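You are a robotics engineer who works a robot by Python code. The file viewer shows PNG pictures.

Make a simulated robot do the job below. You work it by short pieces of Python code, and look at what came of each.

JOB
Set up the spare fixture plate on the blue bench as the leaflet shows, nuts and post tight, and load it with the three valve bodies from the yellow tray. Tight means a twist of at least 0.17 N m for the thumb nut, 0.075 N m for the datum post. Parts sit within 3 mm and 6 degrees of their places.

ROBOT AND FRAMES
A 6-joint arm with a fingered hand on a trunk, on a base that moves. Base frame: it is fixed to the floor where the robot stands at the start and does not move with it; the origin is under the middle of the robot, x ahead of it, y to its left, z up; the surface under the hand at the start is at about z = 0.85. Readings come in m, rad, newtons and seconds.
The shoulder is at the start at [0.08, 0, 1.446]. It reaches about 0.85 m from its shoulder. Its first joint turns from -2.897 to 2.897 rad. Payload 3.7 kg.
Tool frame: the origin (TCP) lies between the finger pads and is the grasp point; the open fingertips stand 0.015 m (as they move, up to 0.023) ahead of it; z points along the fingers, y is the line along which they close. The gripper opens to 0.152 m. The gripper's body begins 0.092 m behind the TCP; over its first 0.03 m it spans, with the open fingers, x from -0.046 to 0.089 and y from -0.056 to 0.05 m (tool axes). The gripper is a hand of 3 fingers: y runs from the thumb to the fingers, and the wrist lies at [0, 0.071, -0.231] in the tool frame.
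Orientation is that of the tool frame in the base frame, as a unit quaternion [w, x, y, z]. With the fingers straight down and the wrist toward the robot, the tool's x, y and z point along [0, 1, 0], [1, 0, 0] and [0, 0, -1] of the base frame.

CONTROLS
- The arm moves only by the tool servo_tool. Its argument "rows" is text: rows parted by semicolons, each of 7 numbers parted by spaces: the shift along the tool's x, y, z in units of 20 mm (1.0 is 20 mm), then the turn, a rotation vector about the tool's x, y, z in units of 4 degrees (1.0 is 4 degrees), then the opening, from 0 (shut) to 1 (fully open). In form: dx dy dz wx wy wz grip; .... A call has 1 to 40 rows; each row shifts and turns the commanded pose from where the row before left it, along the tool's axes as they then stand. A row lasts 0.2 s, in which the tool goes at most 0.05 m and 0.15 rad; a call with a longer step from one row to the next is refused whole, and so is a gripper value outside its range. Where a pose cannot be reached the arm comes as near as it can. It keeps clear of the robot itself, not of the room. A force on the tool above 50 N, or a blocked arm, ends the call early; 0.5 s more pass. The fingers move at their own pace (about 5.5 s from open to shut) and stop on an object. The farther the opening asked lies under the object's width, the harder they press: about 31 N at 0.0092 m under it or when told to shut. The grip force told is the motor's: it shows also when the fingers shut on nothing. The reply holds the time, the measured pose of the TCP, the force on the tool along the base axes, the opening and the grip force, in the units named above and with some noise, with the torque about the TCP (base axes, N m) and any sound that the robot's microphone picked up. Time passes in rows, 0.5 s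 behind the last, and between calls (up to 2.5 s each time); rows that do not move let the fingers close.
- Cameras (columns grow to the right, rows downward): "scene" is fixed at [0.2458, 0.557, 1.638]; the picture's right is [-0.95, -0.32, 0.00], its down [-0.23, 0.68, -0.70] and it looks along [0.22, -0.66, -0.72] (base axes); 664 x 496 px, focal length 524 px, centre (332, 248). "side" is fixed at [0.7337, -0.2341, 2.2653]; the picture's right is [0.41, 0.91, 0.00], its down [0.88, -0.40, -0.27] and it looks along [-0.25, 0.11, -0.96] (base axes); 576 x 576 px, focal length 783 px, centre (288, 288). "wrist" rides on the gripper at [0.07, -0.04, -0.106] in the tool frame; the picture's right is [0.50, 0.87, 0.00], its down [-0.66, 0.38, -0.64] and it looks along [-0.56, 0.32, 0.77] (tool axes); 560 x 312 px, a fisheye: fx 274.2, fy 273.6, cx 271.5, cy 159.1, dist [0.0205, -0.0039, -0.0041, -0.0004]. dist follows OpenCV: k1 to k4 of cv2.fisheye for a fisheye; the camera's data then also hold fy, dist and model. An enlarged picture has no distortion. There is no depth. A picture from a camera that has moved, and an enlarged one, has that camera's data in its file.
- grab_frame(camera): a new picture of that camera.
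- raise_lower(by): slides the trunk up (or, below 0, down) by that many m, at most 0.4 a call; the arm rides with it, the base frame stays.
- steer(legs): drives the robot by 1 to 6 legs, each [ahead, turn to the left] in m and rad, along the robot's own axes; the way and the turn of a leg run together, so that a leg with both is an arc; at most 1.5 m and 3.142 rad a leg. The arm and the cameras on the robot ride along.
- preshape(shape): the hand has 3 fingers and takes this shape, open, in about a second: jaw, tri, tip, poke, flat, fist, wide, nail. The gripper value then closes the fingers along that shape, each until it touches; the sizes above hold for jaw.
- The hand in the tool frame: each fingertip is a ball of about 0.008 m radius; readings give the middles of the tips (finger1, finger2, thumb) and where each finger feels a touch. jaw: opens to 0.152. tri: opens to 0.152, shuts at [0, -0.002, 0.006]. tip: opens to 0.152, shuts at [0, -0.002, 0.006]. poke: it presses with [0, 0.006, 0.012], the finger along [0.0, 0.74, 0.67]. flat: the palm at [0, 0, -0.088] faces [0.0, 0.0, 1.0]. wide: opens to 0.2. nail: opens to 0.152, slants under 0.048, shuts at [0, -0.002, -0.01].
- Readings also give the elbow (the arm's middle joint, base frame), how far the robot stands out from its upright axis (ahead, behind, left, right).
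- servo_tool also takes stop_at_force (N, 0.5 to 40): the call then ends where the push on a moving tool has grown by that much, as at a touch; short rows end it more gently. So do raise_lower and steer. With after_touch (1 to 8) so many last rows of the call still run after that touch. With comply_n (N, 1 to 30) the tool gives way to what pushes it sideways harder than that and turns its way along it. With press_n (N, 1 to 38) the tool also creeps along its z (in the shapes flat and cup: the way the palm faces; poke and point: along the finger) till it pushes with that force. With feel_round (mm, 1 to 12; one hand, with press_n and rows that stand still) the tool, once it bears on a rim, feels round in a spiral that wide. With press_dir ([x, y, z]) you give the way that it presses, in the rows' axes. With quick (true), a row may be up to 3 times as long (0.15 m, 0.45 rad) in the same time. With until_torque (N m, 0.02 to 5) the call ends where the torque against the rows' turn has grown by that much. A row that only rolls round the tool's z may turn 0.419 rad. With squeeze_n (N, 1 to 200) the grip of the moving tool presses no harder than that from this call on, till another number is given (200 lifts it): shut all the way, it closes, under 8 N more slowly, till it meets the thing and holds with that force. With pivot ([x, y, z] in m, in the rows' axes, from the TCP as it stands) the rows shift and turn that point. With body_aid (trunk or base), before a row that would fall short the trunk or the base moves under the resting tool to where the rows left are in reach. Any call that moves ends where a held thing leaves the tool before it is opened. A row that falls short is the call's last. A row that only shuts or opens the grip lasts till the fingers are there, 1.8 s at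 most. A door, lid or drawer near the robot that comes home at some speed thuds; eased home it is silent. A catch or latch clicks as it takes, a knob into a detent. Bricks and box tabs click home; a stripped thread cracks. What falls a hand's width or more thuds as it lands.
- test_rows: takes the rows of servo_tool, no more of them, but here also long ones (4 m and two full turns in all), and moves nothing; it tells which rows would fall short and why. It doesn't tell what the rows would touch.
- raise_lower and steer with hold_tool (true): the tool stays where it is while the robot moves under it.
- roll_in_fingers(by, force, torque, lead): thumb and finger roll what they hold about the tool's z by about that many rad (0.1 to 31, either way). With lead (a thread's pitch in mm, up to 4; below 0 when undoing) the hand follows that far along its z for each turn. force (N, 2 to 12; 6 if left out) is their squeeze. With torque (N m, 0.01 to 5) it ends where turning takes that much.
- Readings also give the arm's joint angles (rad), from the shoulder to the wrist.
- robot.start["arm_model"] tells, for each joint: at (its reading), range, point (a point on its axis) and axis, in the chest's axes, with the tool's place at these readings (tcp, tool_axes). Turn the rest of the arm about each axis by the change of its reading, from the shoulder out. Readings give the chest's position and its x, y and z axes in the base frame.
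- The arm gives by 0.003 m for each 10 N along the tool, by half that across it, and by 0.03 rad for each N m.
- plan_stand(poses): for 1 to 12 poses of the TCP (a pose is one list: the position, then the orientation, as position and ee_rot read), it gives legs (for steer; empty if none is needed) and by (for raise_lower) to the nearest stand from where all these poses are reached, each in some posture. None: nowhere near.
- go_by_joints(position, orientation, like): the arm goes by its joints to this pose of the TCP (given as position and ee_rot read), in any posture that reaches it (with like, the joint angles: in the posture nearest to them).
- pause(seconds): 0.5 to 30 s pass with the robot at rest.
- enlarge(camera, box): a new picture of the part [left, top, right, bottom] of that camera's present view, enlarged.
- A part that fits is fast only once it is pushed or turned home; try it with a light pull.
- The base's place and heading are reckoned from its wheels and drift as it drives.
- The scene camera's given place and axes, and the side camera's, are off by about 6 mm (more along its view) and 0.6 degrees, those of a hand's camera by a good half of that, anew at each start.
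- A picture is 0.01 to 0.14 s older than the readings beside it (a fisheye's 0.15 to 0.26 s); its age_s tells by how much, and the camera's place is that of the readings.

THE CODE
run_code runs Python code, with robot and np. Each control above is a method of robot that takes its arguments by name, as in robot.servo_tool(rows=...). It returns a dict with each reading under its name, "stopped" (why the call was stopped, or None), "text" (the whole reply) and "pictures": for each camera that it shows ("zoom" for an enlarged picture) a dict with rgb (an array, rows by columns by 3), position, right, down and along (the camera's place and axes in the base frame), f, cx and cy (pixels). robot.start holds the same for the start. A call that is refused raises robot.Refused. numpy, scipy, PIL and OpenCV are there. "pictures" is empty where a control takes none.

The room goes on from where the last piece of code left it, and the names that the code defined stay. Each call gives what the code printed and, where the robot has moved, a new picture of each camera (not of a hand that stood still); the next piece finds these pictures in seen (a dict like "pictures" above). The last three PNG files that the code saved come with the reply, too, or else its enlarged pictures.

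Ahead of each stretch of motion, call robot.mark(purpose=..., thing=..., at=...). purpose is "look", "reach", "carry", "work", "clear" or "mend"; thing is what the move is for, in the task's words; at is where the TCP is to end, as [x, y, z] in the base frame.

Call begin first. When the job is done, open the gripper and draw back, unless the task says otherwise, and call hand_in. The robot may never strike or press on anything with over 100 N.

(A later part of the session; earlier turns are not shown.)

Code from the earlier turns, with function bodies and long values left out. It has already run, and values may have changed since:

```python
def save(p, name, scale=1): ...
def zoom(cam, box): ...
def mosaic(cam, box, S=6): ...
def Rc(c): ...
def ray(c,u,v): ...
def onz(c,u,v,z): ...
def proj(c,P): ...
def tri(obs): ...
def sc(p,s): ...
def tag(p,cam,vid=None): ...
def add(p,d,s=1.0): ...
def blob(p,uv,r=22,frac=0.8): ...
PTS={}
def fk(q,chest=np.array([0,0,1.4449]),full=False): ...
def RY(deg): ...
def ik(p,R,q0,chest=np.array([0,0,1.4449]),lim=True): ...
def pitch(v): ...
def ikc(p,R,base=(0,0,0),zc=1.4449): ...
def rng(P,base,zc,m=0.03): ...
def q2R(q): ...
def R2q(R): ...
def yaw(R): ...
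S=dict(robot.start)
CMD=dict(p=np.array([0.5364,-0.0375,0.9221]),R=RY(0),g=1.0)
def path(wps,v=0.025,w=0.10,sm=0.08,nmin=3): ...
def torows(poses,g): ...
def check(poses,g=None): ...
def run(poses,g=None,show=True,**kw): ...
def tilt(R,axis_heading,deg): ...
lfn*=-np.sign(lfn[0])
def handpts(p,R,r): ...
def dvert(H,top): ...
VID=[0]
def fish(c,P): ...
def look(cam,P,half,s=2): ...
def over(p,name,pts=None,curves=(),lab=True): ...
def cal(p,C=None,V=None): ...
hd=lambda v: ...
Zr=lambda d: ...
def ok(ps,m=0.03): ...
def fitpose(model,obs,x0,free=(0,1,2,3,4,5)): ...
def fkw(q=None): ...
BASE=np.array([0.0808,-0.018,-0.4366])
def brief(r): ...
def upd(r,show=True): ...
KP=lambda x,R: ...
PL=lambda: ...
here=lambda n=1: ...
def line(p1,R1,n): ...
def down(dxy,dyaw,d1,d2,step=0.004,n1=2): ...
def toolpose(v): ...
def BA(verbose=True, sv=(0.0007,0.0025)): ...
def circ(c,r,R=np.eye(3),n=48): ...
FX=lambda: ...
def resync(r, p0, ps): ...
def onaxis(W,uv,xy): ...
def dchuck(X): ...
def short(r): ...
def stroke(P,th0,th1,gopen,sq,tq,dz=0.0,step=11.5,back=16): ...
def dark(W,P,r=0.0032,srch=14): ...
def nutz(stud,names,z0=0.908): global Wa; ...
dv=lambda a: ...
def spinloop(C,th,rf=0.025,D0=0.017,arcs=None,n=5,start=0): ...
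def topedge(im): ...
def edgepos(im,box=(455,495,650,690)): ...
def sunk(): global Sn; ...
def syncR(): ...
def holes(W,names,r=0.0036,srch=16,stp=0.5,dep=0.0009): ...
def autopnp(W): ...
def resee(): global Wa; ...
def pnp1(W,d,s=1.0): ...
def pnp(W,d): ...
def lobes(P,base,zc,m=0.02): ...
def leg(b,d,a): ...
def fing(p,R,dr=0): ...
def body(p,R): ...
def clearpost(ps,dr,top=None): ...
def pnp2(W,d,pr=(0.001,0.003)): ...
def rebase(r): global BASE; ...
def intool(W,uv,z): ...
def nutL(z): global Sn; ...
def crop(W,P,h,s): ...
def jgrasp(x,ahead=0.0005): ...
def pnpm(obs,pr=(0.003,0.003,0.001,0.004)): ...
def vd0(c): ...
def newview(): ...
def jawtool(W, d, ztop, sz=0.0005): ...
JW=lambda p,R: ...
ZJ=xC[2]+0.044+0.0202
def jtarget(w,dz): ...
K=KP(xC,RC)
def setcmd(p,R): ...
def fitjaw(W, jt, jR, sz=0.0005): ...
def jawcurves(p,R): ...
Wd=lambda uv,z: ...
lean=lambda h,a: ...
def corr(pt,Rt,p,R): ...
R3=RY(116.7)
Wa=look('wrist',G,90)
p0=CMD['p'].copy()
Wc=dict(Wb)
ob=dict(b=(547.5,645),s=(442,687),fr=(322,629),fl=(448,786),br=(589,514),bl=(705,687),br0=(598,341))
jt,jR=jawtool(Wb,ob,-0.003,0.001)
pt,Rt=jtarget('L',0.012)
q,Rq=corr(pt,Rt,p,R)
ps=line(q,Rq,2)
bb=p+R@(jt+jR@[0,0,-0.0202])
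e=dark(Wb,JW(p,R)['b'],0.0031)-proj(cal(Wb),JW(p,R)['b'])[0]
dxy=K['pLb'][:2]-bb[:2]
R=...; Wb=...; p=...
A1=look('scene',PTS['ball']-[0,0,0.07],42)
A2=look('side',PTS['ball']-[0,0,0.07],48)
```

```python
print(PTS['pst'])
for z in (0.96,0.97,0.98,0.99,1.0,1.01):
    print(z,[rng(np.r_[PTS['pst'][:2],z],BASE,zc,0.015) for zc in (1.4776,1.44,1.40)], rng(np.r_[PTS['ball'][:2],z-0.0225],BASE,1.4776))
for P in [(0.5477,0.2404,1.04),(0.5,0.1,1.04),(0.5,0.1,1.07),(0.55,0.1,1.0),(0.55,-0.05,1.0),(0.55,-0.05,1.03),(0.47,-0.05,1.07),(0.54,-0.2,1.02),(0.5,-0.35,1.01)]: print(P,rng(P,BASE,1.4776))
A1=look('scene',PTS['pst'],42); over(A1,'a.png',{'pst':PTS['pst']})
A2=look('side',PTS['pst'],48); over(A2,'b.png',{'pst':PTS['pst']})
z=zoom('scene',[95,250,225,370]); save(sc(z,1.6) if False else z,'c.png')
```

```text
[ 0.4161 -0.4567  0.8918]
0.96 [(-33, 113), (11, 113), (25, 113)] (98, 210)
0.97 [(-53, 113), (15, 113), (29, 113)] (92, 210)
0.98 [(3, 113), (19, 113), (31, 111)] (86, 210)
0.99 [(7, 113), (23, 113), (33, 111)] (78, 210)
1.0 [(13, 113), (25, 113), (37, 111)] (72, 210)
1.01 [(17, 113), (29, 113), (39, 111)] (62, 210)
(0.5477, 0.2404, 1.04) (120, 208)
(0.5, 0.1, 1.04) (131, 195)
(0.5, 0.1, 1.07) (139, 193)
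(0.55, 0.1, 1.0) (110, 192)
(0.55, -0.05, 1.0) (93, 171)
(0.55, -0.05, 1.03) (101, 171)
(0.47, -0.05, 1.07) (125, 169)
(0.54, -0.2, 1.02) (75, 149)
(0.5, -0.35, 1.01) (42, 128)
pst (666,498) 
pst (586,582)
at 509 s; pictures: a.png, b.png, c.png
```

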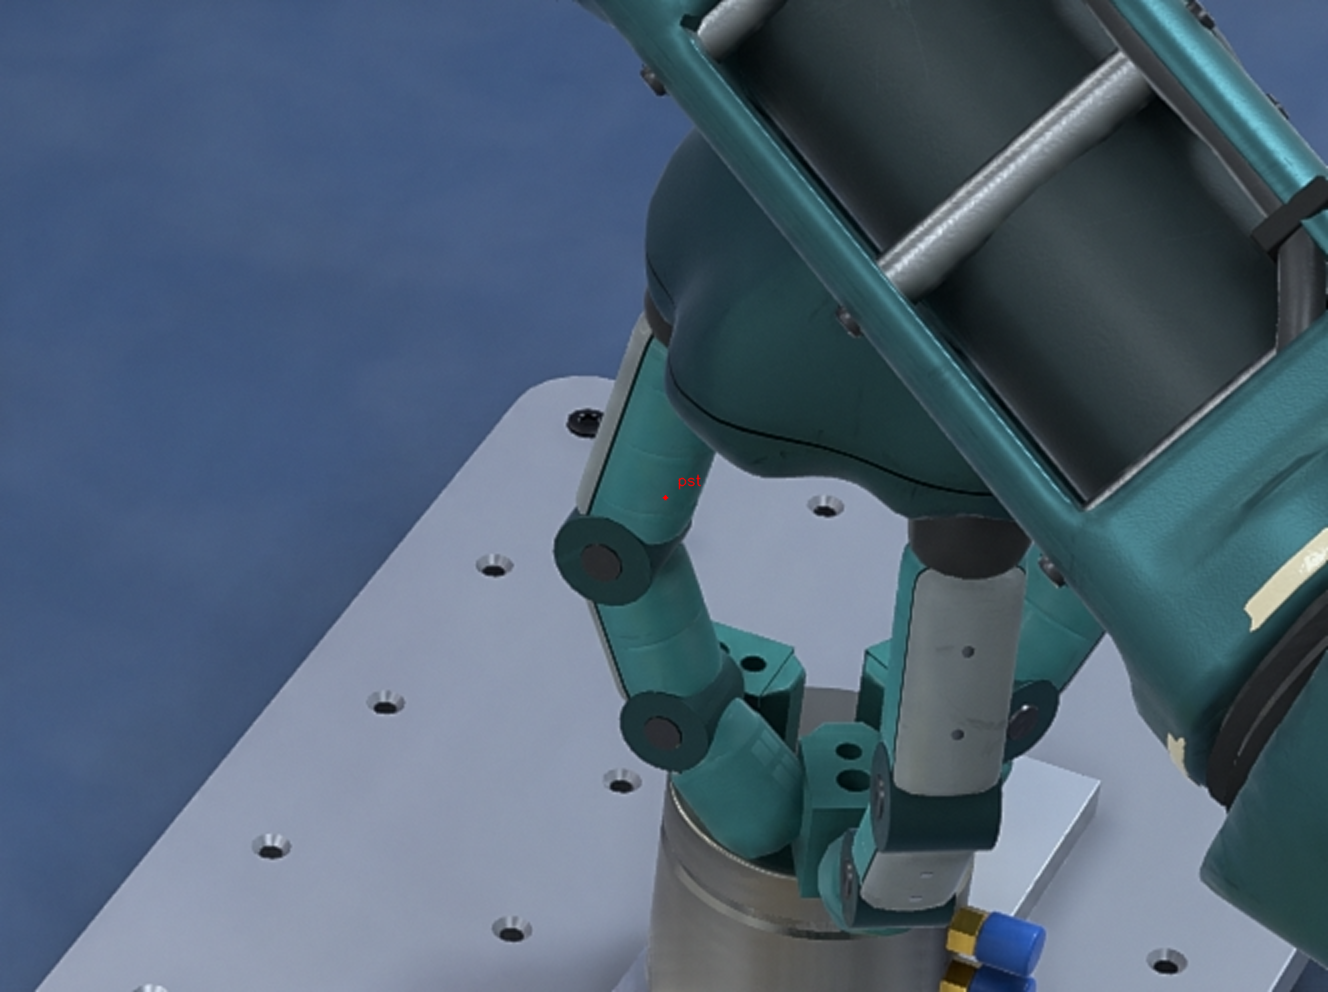

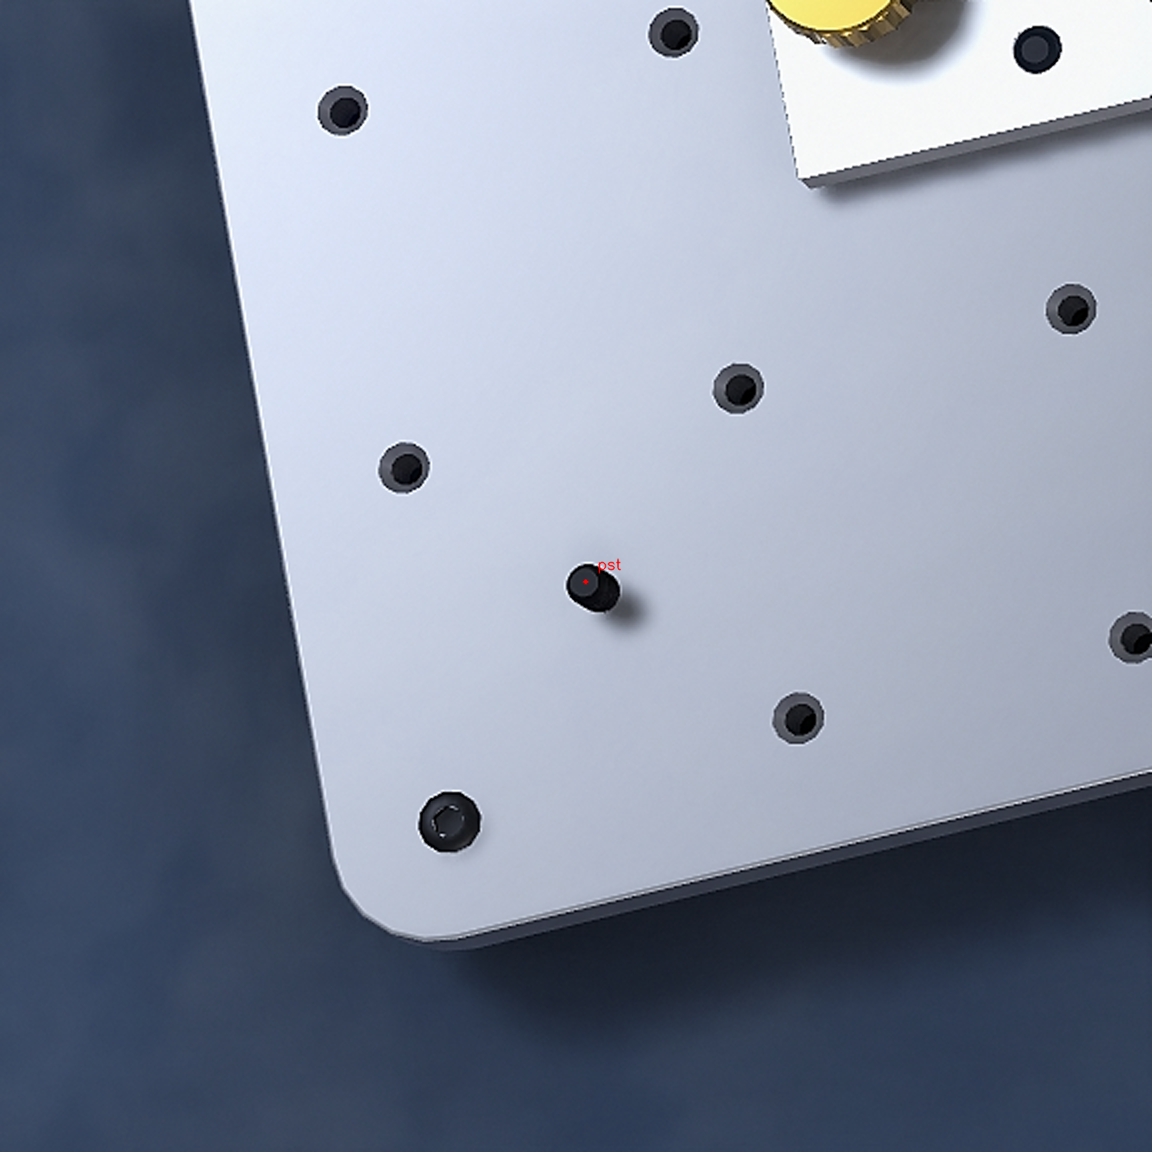

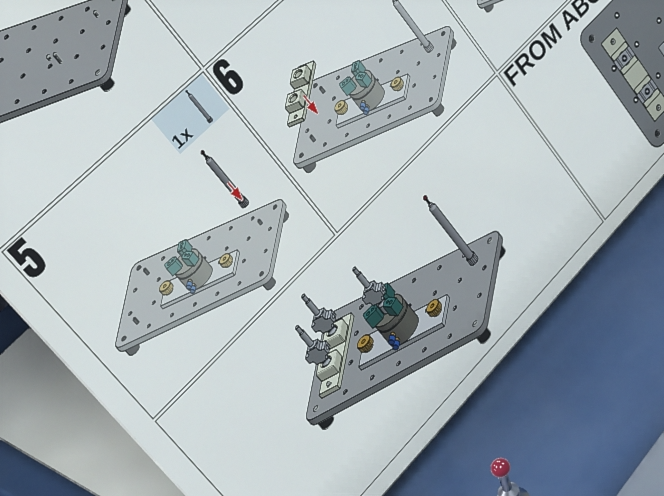

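```python
G=np.r_[PTS['ball'][:2],0.940]; Gc=G+[-0.0005,-0.002,-0.002]; p0=CMD['p'].copy()
ps=path([(p0+[0,0,0.05],CMD['R']),((0.42,-0.17,1.015),92),((0.52,0.08,1.04),135),(np.r_[Gc[:2],1.055],135),(np.r_[Gc[:2],1.0],135),(Gc,135)],v=0.028,w=0.115,sm=0.04); ps+=ps[-1:]
print(len(ps)); ok(ps,0.02)
for p_,R_ in ps[-16:]: print(p_-[Gc[0],Gc[1],0],'%.4f'%(dvert(fing(p_,R_,0.005),PTS['ball']+[0,0,0.003])-0.015))
assert min(dvert(fing(p_,R_,0.005),PTS['ball']+[0,0,0.003])-0.015 for p_,R_ in ps)>0.008
robot.mark(purpose='clear',thing='jaw',at=list(p0+[0,0,0.05]))
r=run(here(1),0.19,show=False)
robot.mark(purpose='reach',thing='datum post',at=list(G))
r=run(ps,[0.19]*6+[0.27]*(len(ps)-10)+[0.24,0.2,0.17,0.17])
newview(); Wa=look('wrist',G,150)
PC=lambda c:[circ(np.r_[c[:2],z],rr) for z,rr in ((0.86,0.0085),(0.90,0.0063),(0.934,0.0063),(0.96,0.0063),(0.985,0.0063))]
over(Wa,'a.png',{'ball':PTS['ball']},PC(PTS['ball']))
Ws=look('side',K['pFb'],48); over(Ws,'b.png',{k:np.r_[K[k][:2],ZJ] for k in K if k[0]=='p'},lab=False)
A1=look('scene',PTS['pst'],42); over(A1,'c.png',{'pst':PTS['pst']})
```

```text
34
[-0.0381 -0.1857  1.0373] 0.1343
[-0.028  -0.1564  1.0402] 0.1071
[-0.0218 -0.1267  1.043 ] 0.0806
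[-0.0168 -0.0977  1.0457] 0.0573
[-0.012  -0.0698  1.0484] 0.0397
[-0.0074 -0.0433  1.0509] 0.0252
[-0.0033 -0.019   1.0523] 0.0229
[-0.0007 -0.0038  1.0453] 0.0225
[-0.     -0.0002  1.0271] 0.0134
[-0.     -0.      1.0072] 0.0109
[0.    0.    0.989] 0.0109
[0.     0.     0.9729] 0.0109
[0.    0.    0.959] 0.0109
[0.     0.     0.9474] 0.0109
[0.    0.    0.938] 0.0109
[0.    0.    0.938] 0.0109
{'t': 517.4, 'position': [0.5509, 0.2387, 0.941], 'wrist_force': [0.4, 0.2, -0.4], 'torque': [-0.03, -0.01, 0.0], 'grip_width': 0.0275, 'grip_force': 0.0, 'fingertips': [[0.0157, 0.0097, 0.0052], [-0.0168, 0.0091, 0.0046], [0.0002, -0.0191, 0.0052]]}
>> yaw 134.77 z [0.0014 0.0071] | cmd [0.5472 0.2384 0.938 ] 135.00 | err mm [3.7 0.3 3. ] fk [ 4.9 -0.7  3.3] chest z 1.4776
ball (562,946) 
pst (666,498)
at 517 s; pictures: scene, wrist, side, a.png, b.png, c.png
```

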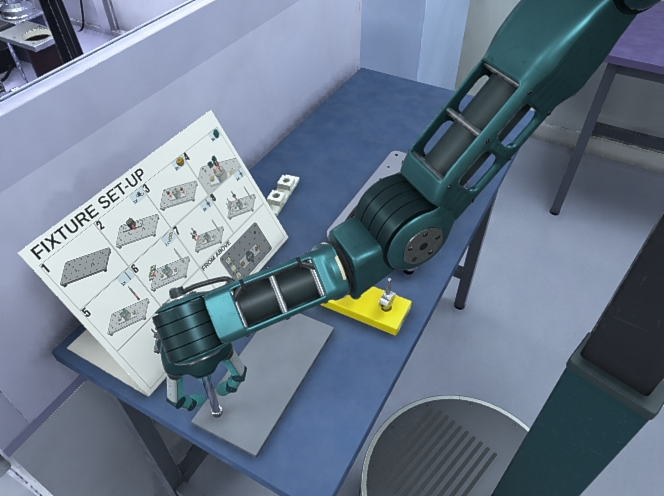

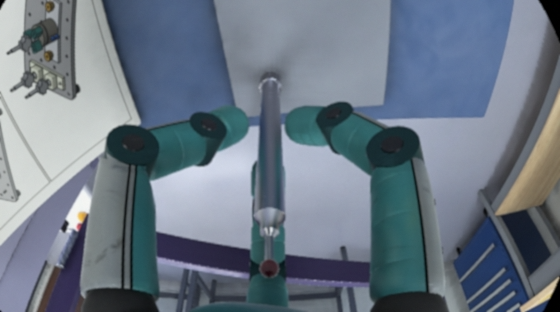

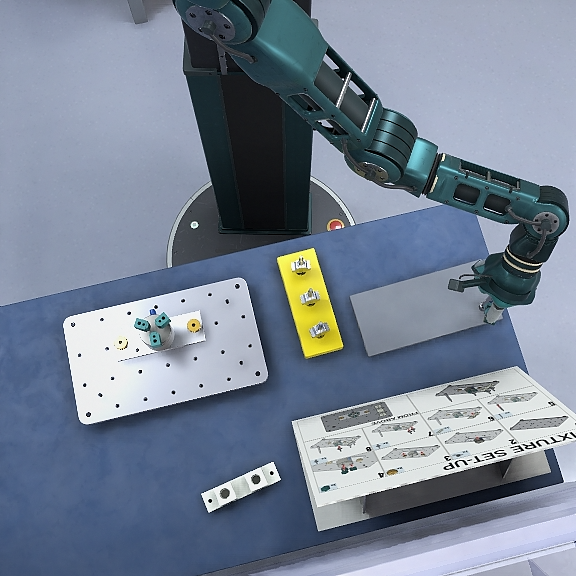

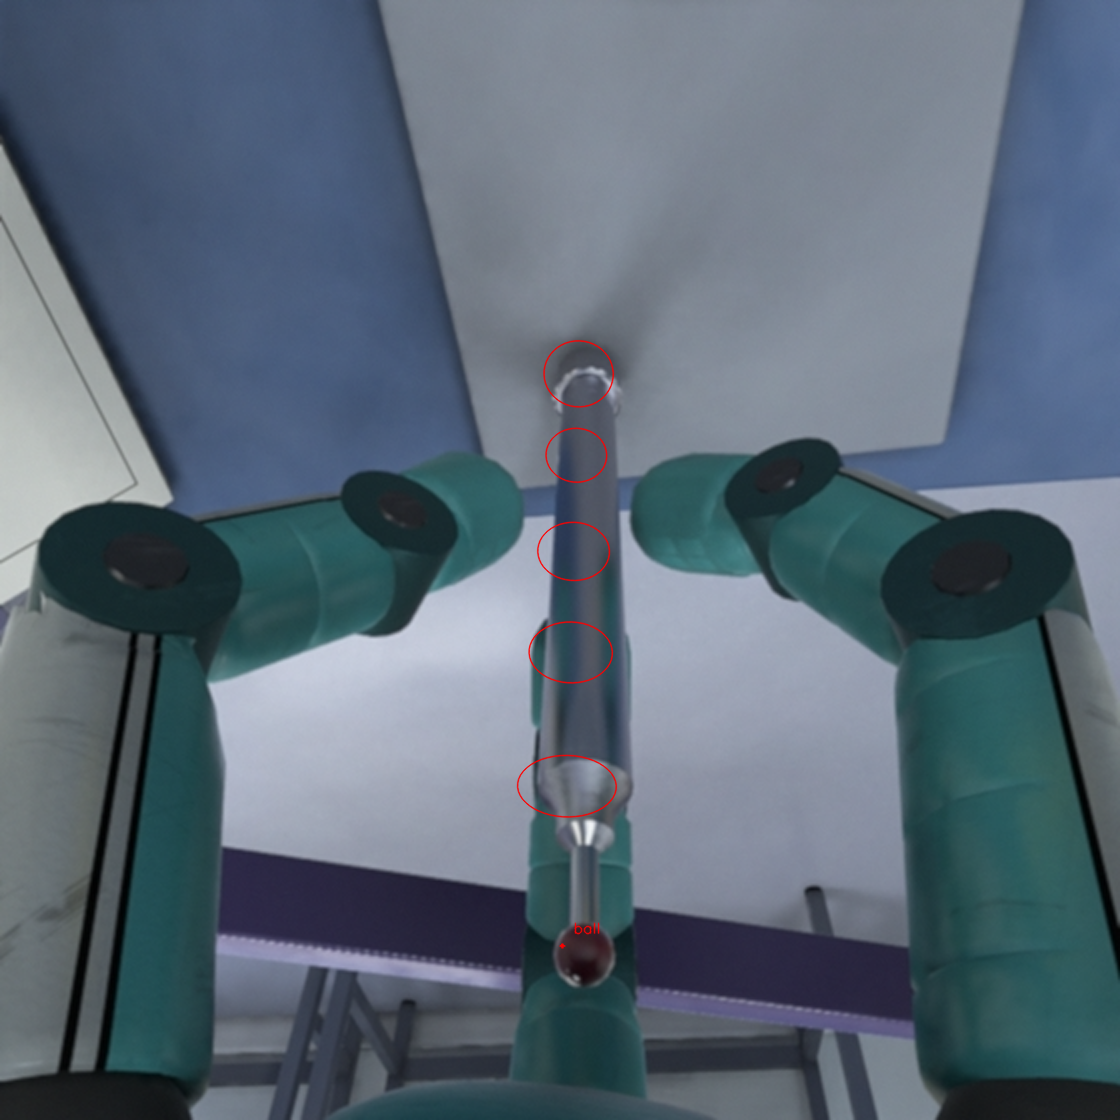

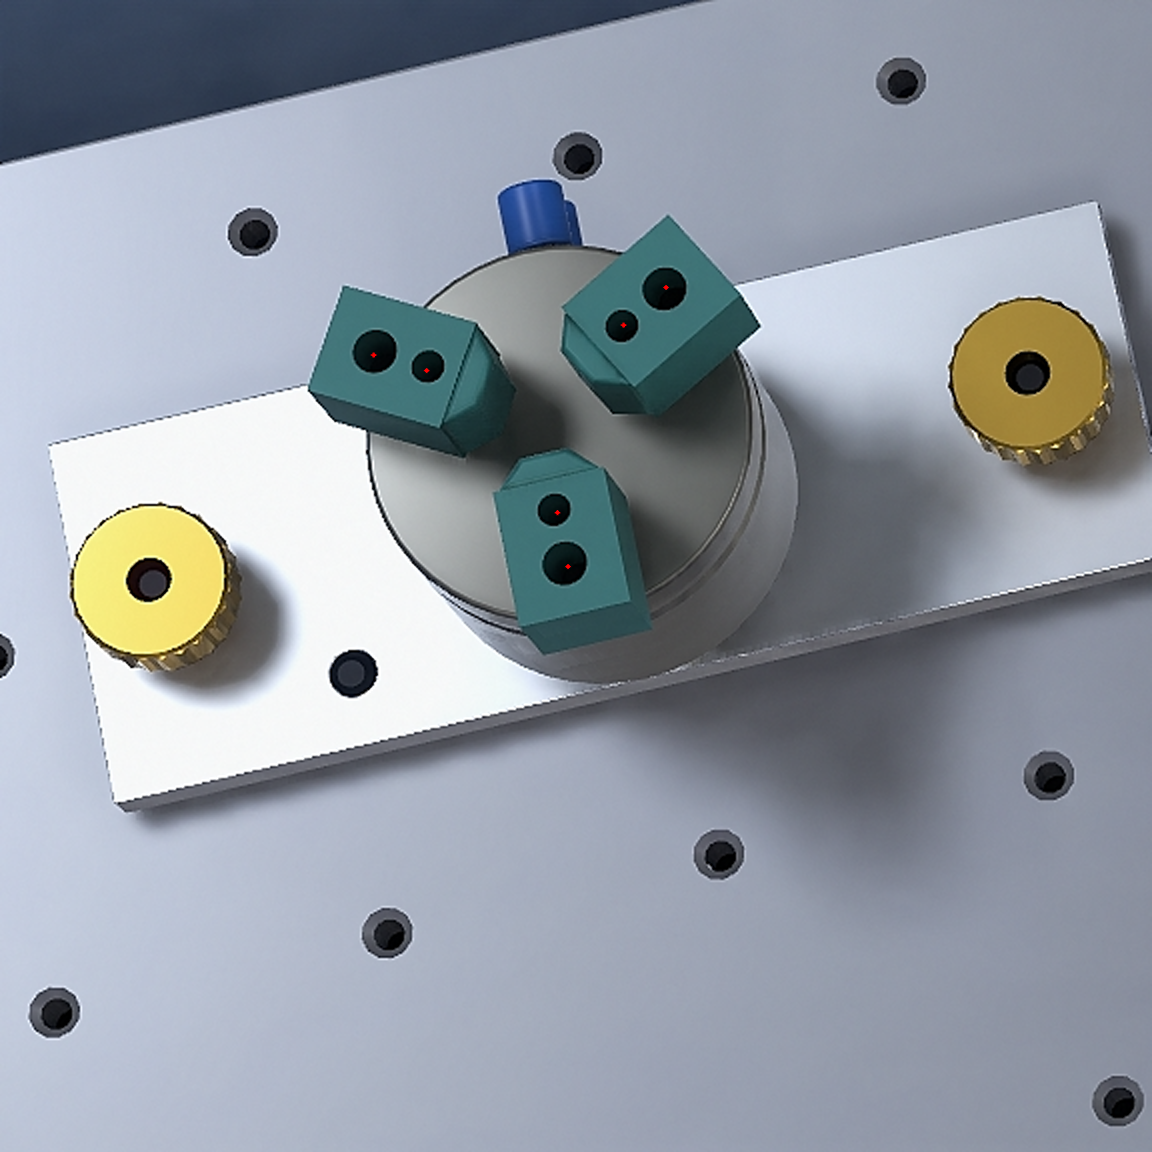

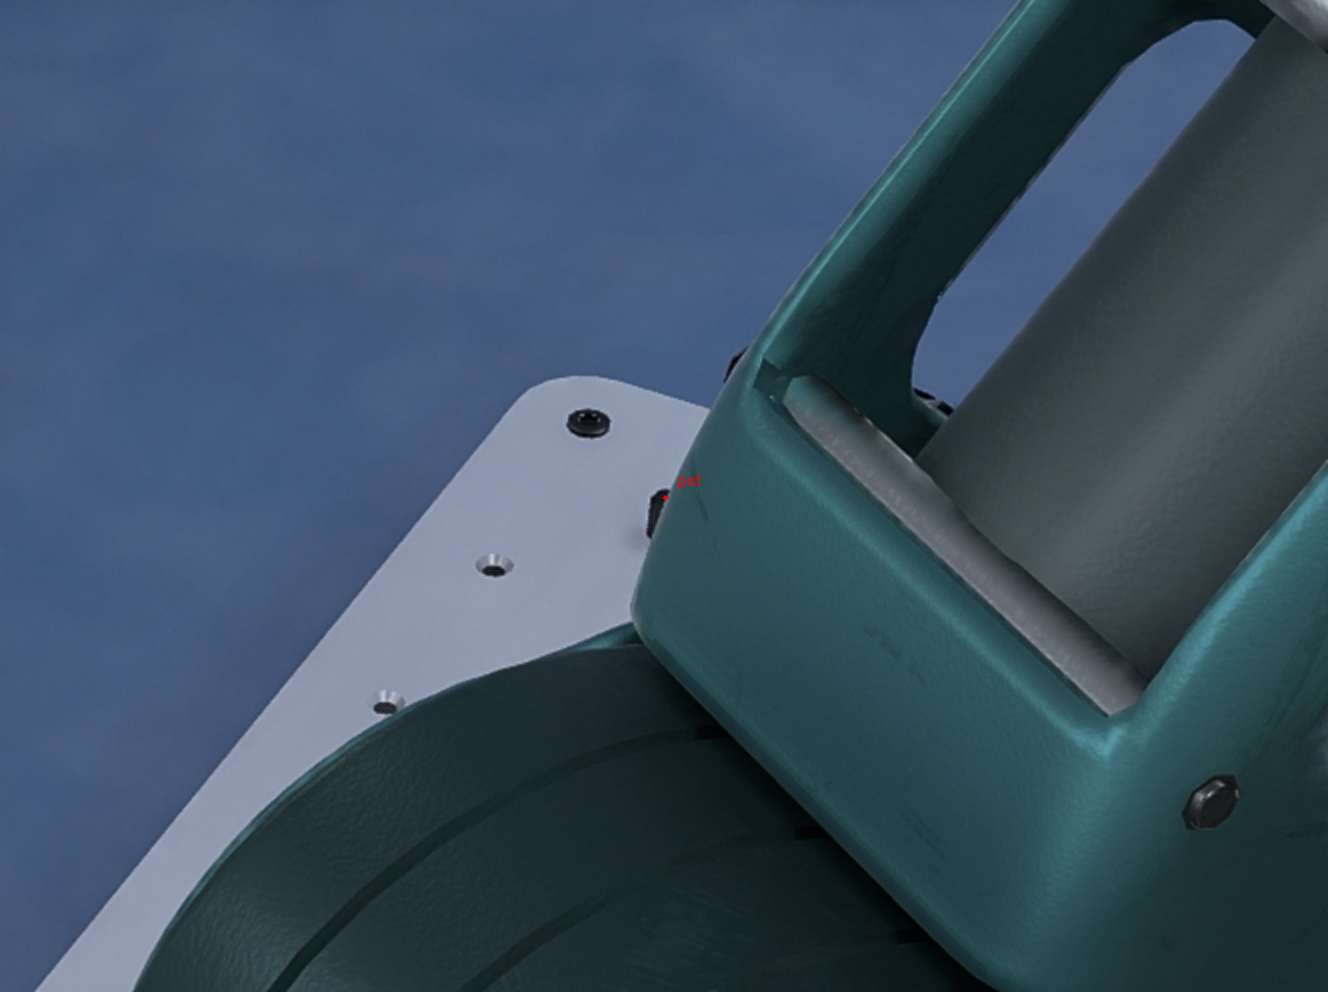

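```python
p,R=toolpose(VID[0]); print(p)
for dz in (0,-0.001,0.001):
    print(dz,intool(Wa,(584,955),p[2]+dz-1.006),intool(Wa,(586.5,376),p[2]+dz-0.860))
Wb=look('wrist',np.r_[G[:2],0.87],40); save(Wb,'a.png')
Wd=look('wrist',PTS['ball']-[0,0,0.01],42); save(Wd,'b.png')
A1=look('scene',G-[0,0,0.03],42); over(A1,'c.png',{k:p+R@np.array(t) for k,t in zip('12T',S['fingertips'])},PC(PTS['ball']))
```

```text
[0.5468 0.2407 0.9413]
0 [-0.0015  0.0025 -0.0647] [0.0008 0.0006 0.0813]
-0.001 [ 0.0002  0.0016 -0.0657] [0.0012 0.0004 0.0803]
0.001 [-0.0031  0.0035 -0.0637] [0.0004 0.0008 0.0823]
1 (783,415) 2 (527,514) T (596,280)
at 517 s; pictures: a.png, b.png, c.png
```

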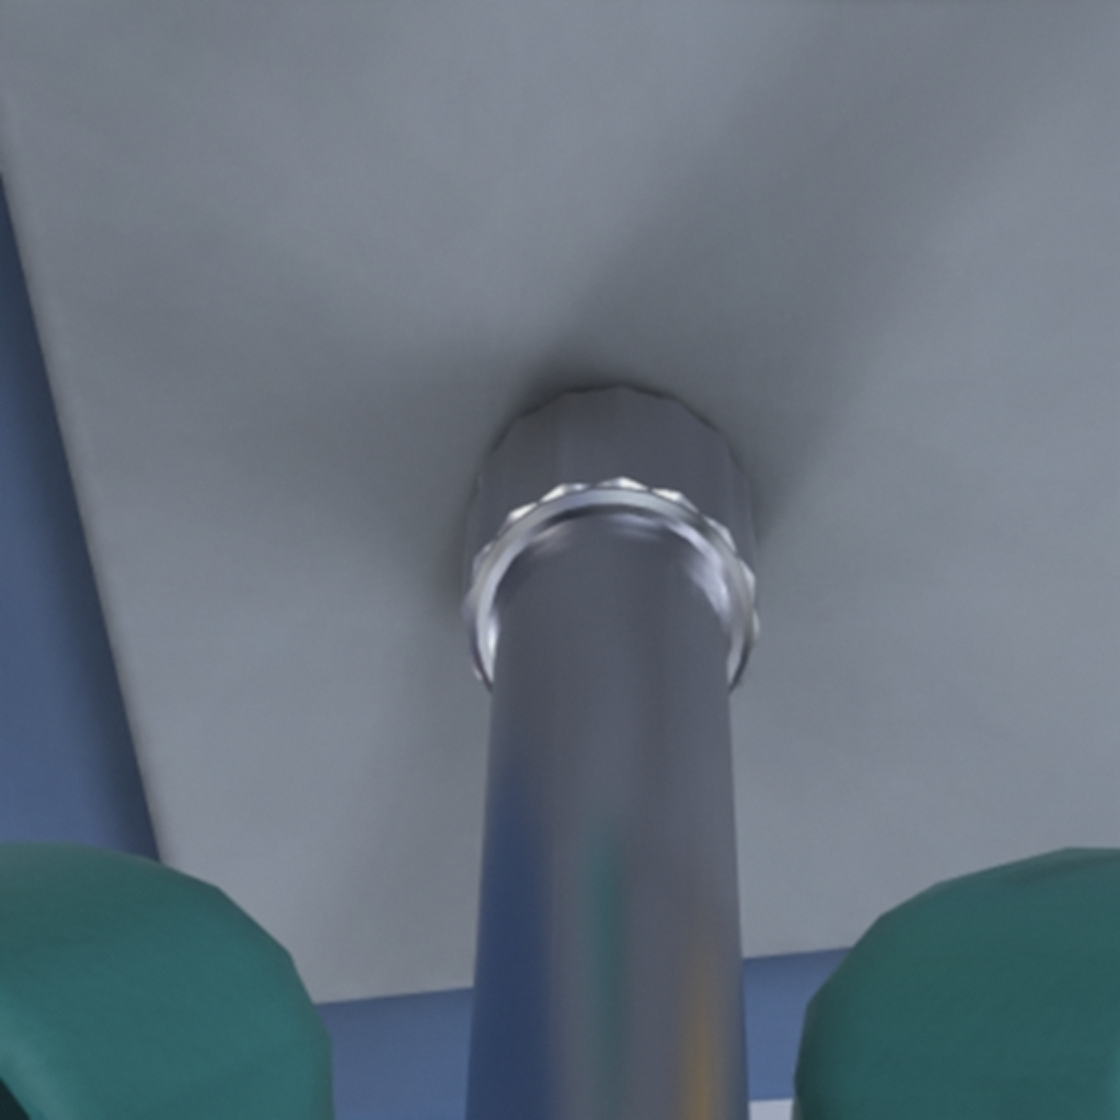

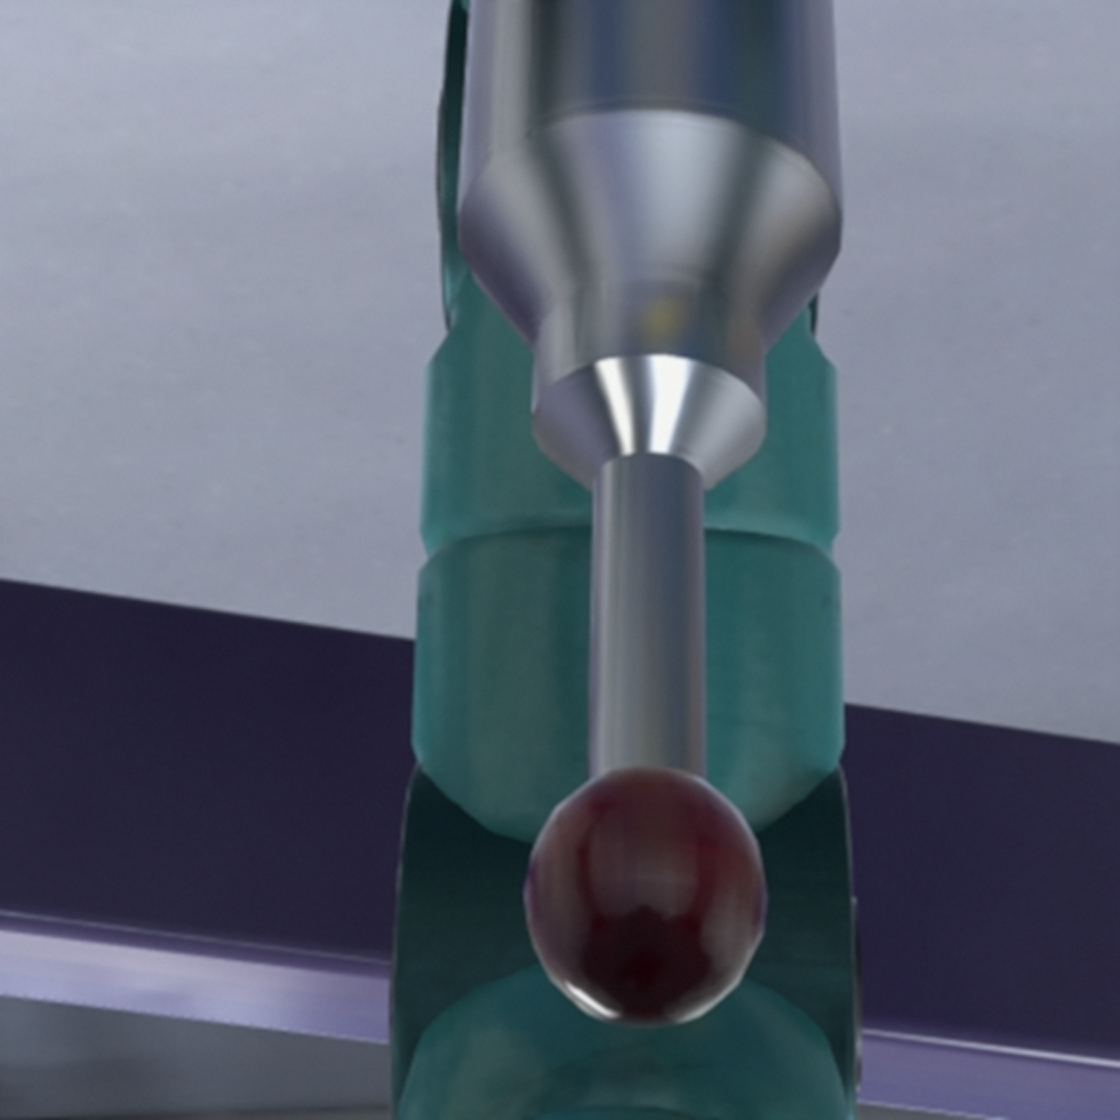

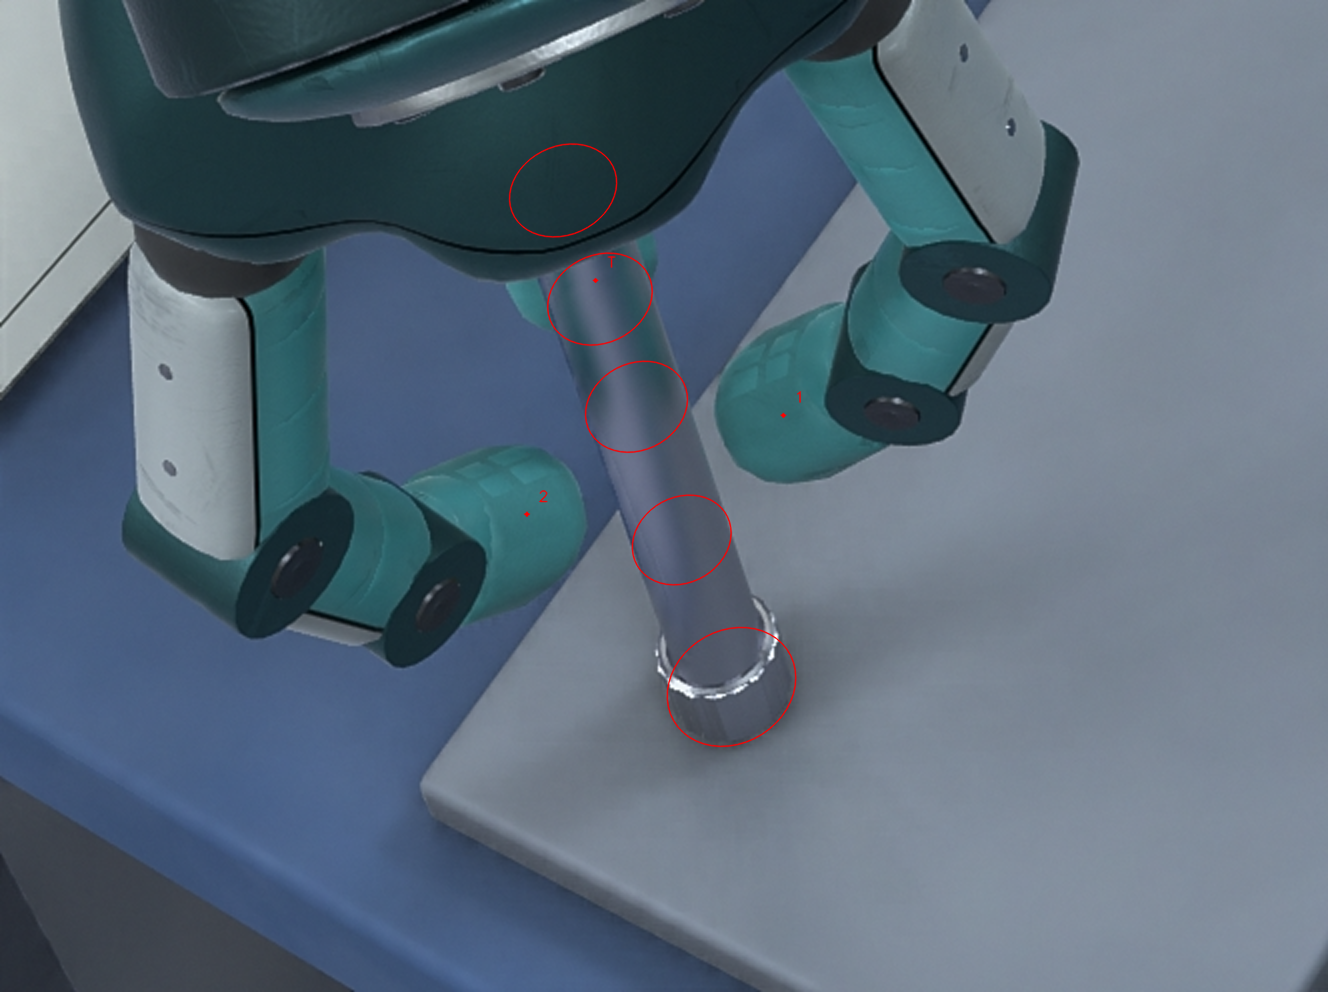

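```python
q=CMD['p']+R@[0.0007,0.001,0]; q[2]=CMD['p'][2]-0.001
r=run([(q,CMD['R'])]*3,[0.17,0,0],squeeze_n=14)
newview(); Wb=look('wrist',np.r_[G[:2],0.87],40); Wd=look('wrist',PTS['ball']-[0,0,0.01],42)
p,R=toolpose(VID[0])
TC=lambda p,R,f,b:[p+(f+(b-f)*s/0.146+circ(np.zeros(3),rr))@R.T for s,rr in ((0,0.0084),(0.0115,0.0084),(0.1257,0.006))]
pf=np.array([0,0,0.0793]); pb=np.array([0,0,-0.0667])
over(Wb,'a.png',{'f':p+R@pf},TC(p,R,pf,pb)); over(Wd,'b.png',{'b':p+R@pb},TC(p,R,pf,pb))
```

```text
{'t': 518.9, 'position': [0.5502, 0.2366, 0.94], 'wrist_force': [-1.0, 0.3, -0.7], 'mean force': [0.05, -0.21, -0.01], 'torque': [-0.01, -0.03, -0.01], 'grip_width': 0.0099, 'grip_force': 9.8, 'fingertips': [[0.01, 0.0061, 0.0052], [-0.0107, 0.006, 0.0063], [0.0008, -0.0112, 0.0056]], 'touch': [[0.0044, 0.0038, 0.0057], [-0.006, 0.0038, 0.0043], [0.0008, -0.0055, 0.0052]]}
>> yaw 134.77 z [0.0003 0.0045] | cmd [0.546  0.2386 0.937 ] 135.00 | err mm [ 4.2 -2.   3. ] fk [ 5.  -1.4  2.9] chest z 1.4769
f (590,524) 
b (589,897)
at 519 s; pictures: scene, wrist, side, a.png, b.png
```

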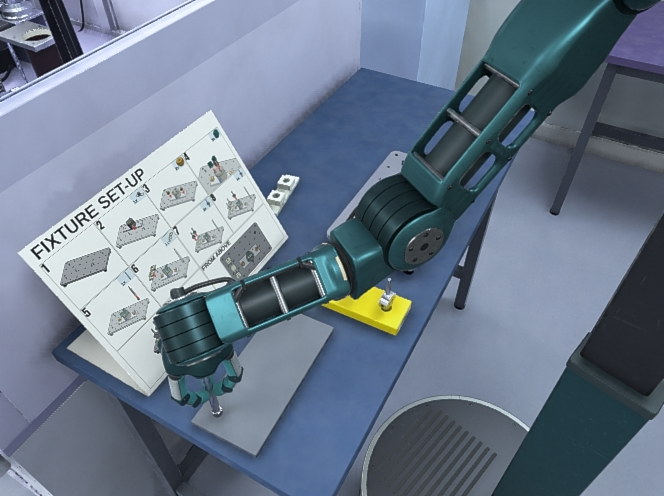

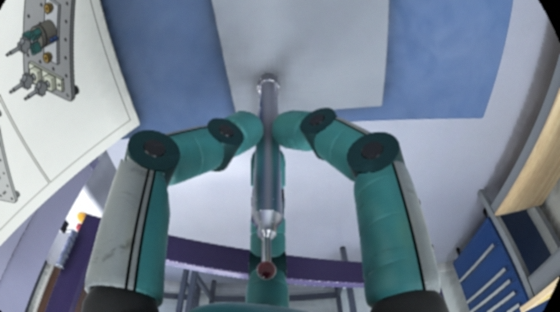

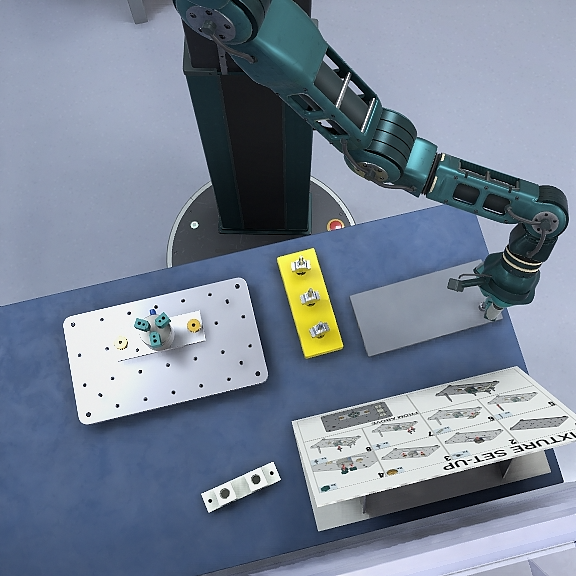

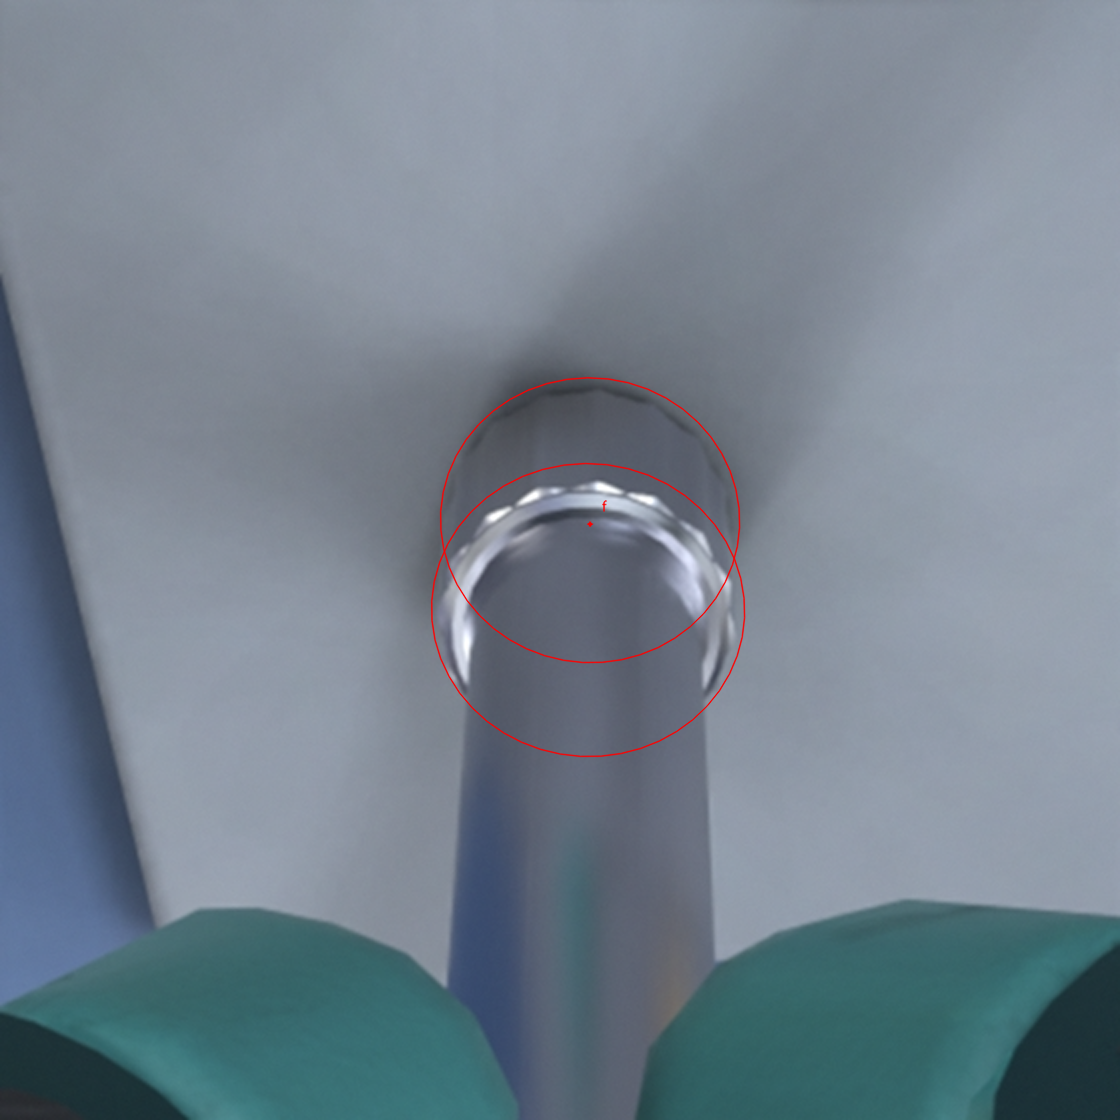

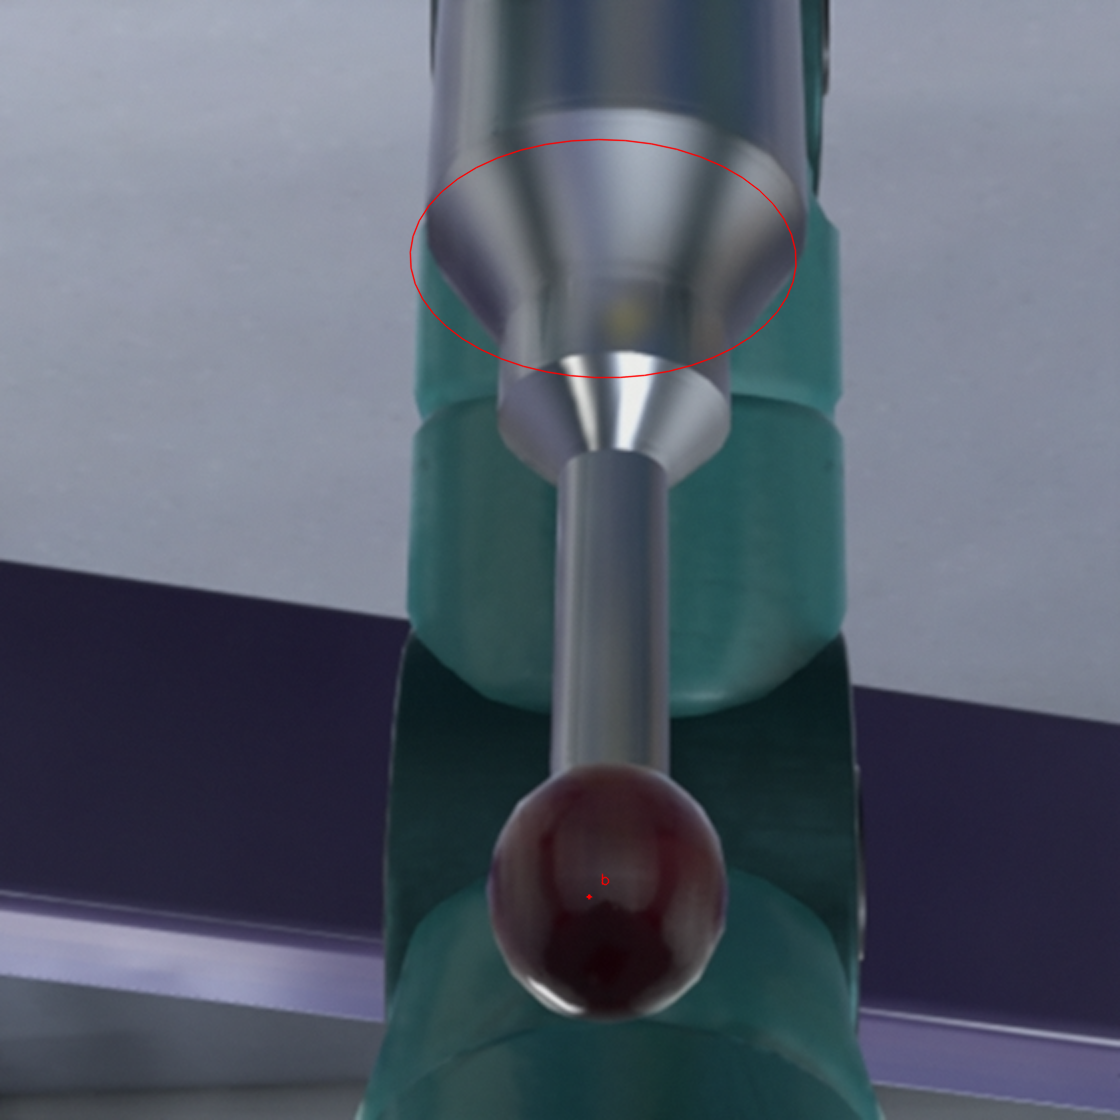

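```python
p0=CMD['p'].copy(); H=PTS['pst']+[0,0,0.0793+0.028]
ps=path([(p0+[0,0,0.035],135),((0.55,0.10,1.0),128),((0.555,-0.07,1.01),120),((0.535,-0.25,1.015),112),(H+[0.02,0.025,0.015],105),(H,105)],v=0.026,w=0.1,sm=0.06); ps+=ps[-1:]
print(len(ps)); ok(ps,0.02)
print('leaflet',min(np.min(np.abs((np.vstack([fing(p_,R_),body(p_,R_),p_-[0,0,0.08]])-PTS['lfBR'])@lfn)) for p_,R_ in ps),'v3',min(np.hypot(*(p_[:2]-[0.471,-0.056])) for p_,R_ in ps))
robot.mark(purpose='carry',thing='datum post',at=list(PTS['pst']+[0,0,0.075]))
r=run(ps)
p,R=resee()
Wb=look('wrist',p+R@pf,40); Wd=look('wrist',p+R@pb-[0,0,0.01],42)
over(Wb,'a.png',{'f':p+R@pf,'pst':PTS['pst']},TC(p,R,pf,pb)+[circ(np.r_[PTS['pst'][:2],0.8825],0.003)]); over(Wd,'b.png',{'b':p+R@pb},TC(p,R,pf,pb))
A2=look('side',PTS['pst']+[0,0,0.03],48); over(A2,'c.png',{'pst':PTS['pst']},TC(p,R,pf,pb))
```

```text
37
leaflet 0.07729862434382359 v3 0.0832892312814357
{'t': 526.8, 'position': [0.4177, -0.4572, 0.9986], 'wrist_force': [-1.0, -0.1, -2.4], 'torque': [0.02, 0.01, -0.01], 'grip_width': 0.0106, 'grip_force': 14.1, 'fingertips': [[0.01, 0.0061, 0.0052], [-0.0111, 0.0058, 0.0051], [0.0008, -0.0112, 0.0056]], 'touch': [[0.0055, 0.0047, 0.0046], [-0.0063, 0.0044, 0.005], [0.0, -0.0053, 0.0048]]}
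>> yaw 104.82 z [ 0.0042 -0.0015] | cmd [ 0.4161 -0.4567  0.9991] 105.00 | err mm [ 1.6 -0.5 -0.5] fk [ 1.9 -1.8 -0.1] chest z 1.4787
  seen tool [ 0.4165 -0.4587  0.9987] [ 0.0066 -0.0015] 105.0 vs cmd [ 0.4 -1.9 -0.4] res 0.4 6
f (562,594) pst (603,420) 
b (564,869) 
pst (634,618)
at 527 s; pictures: scene, wrist, side, a.png, b.png, c.png
```

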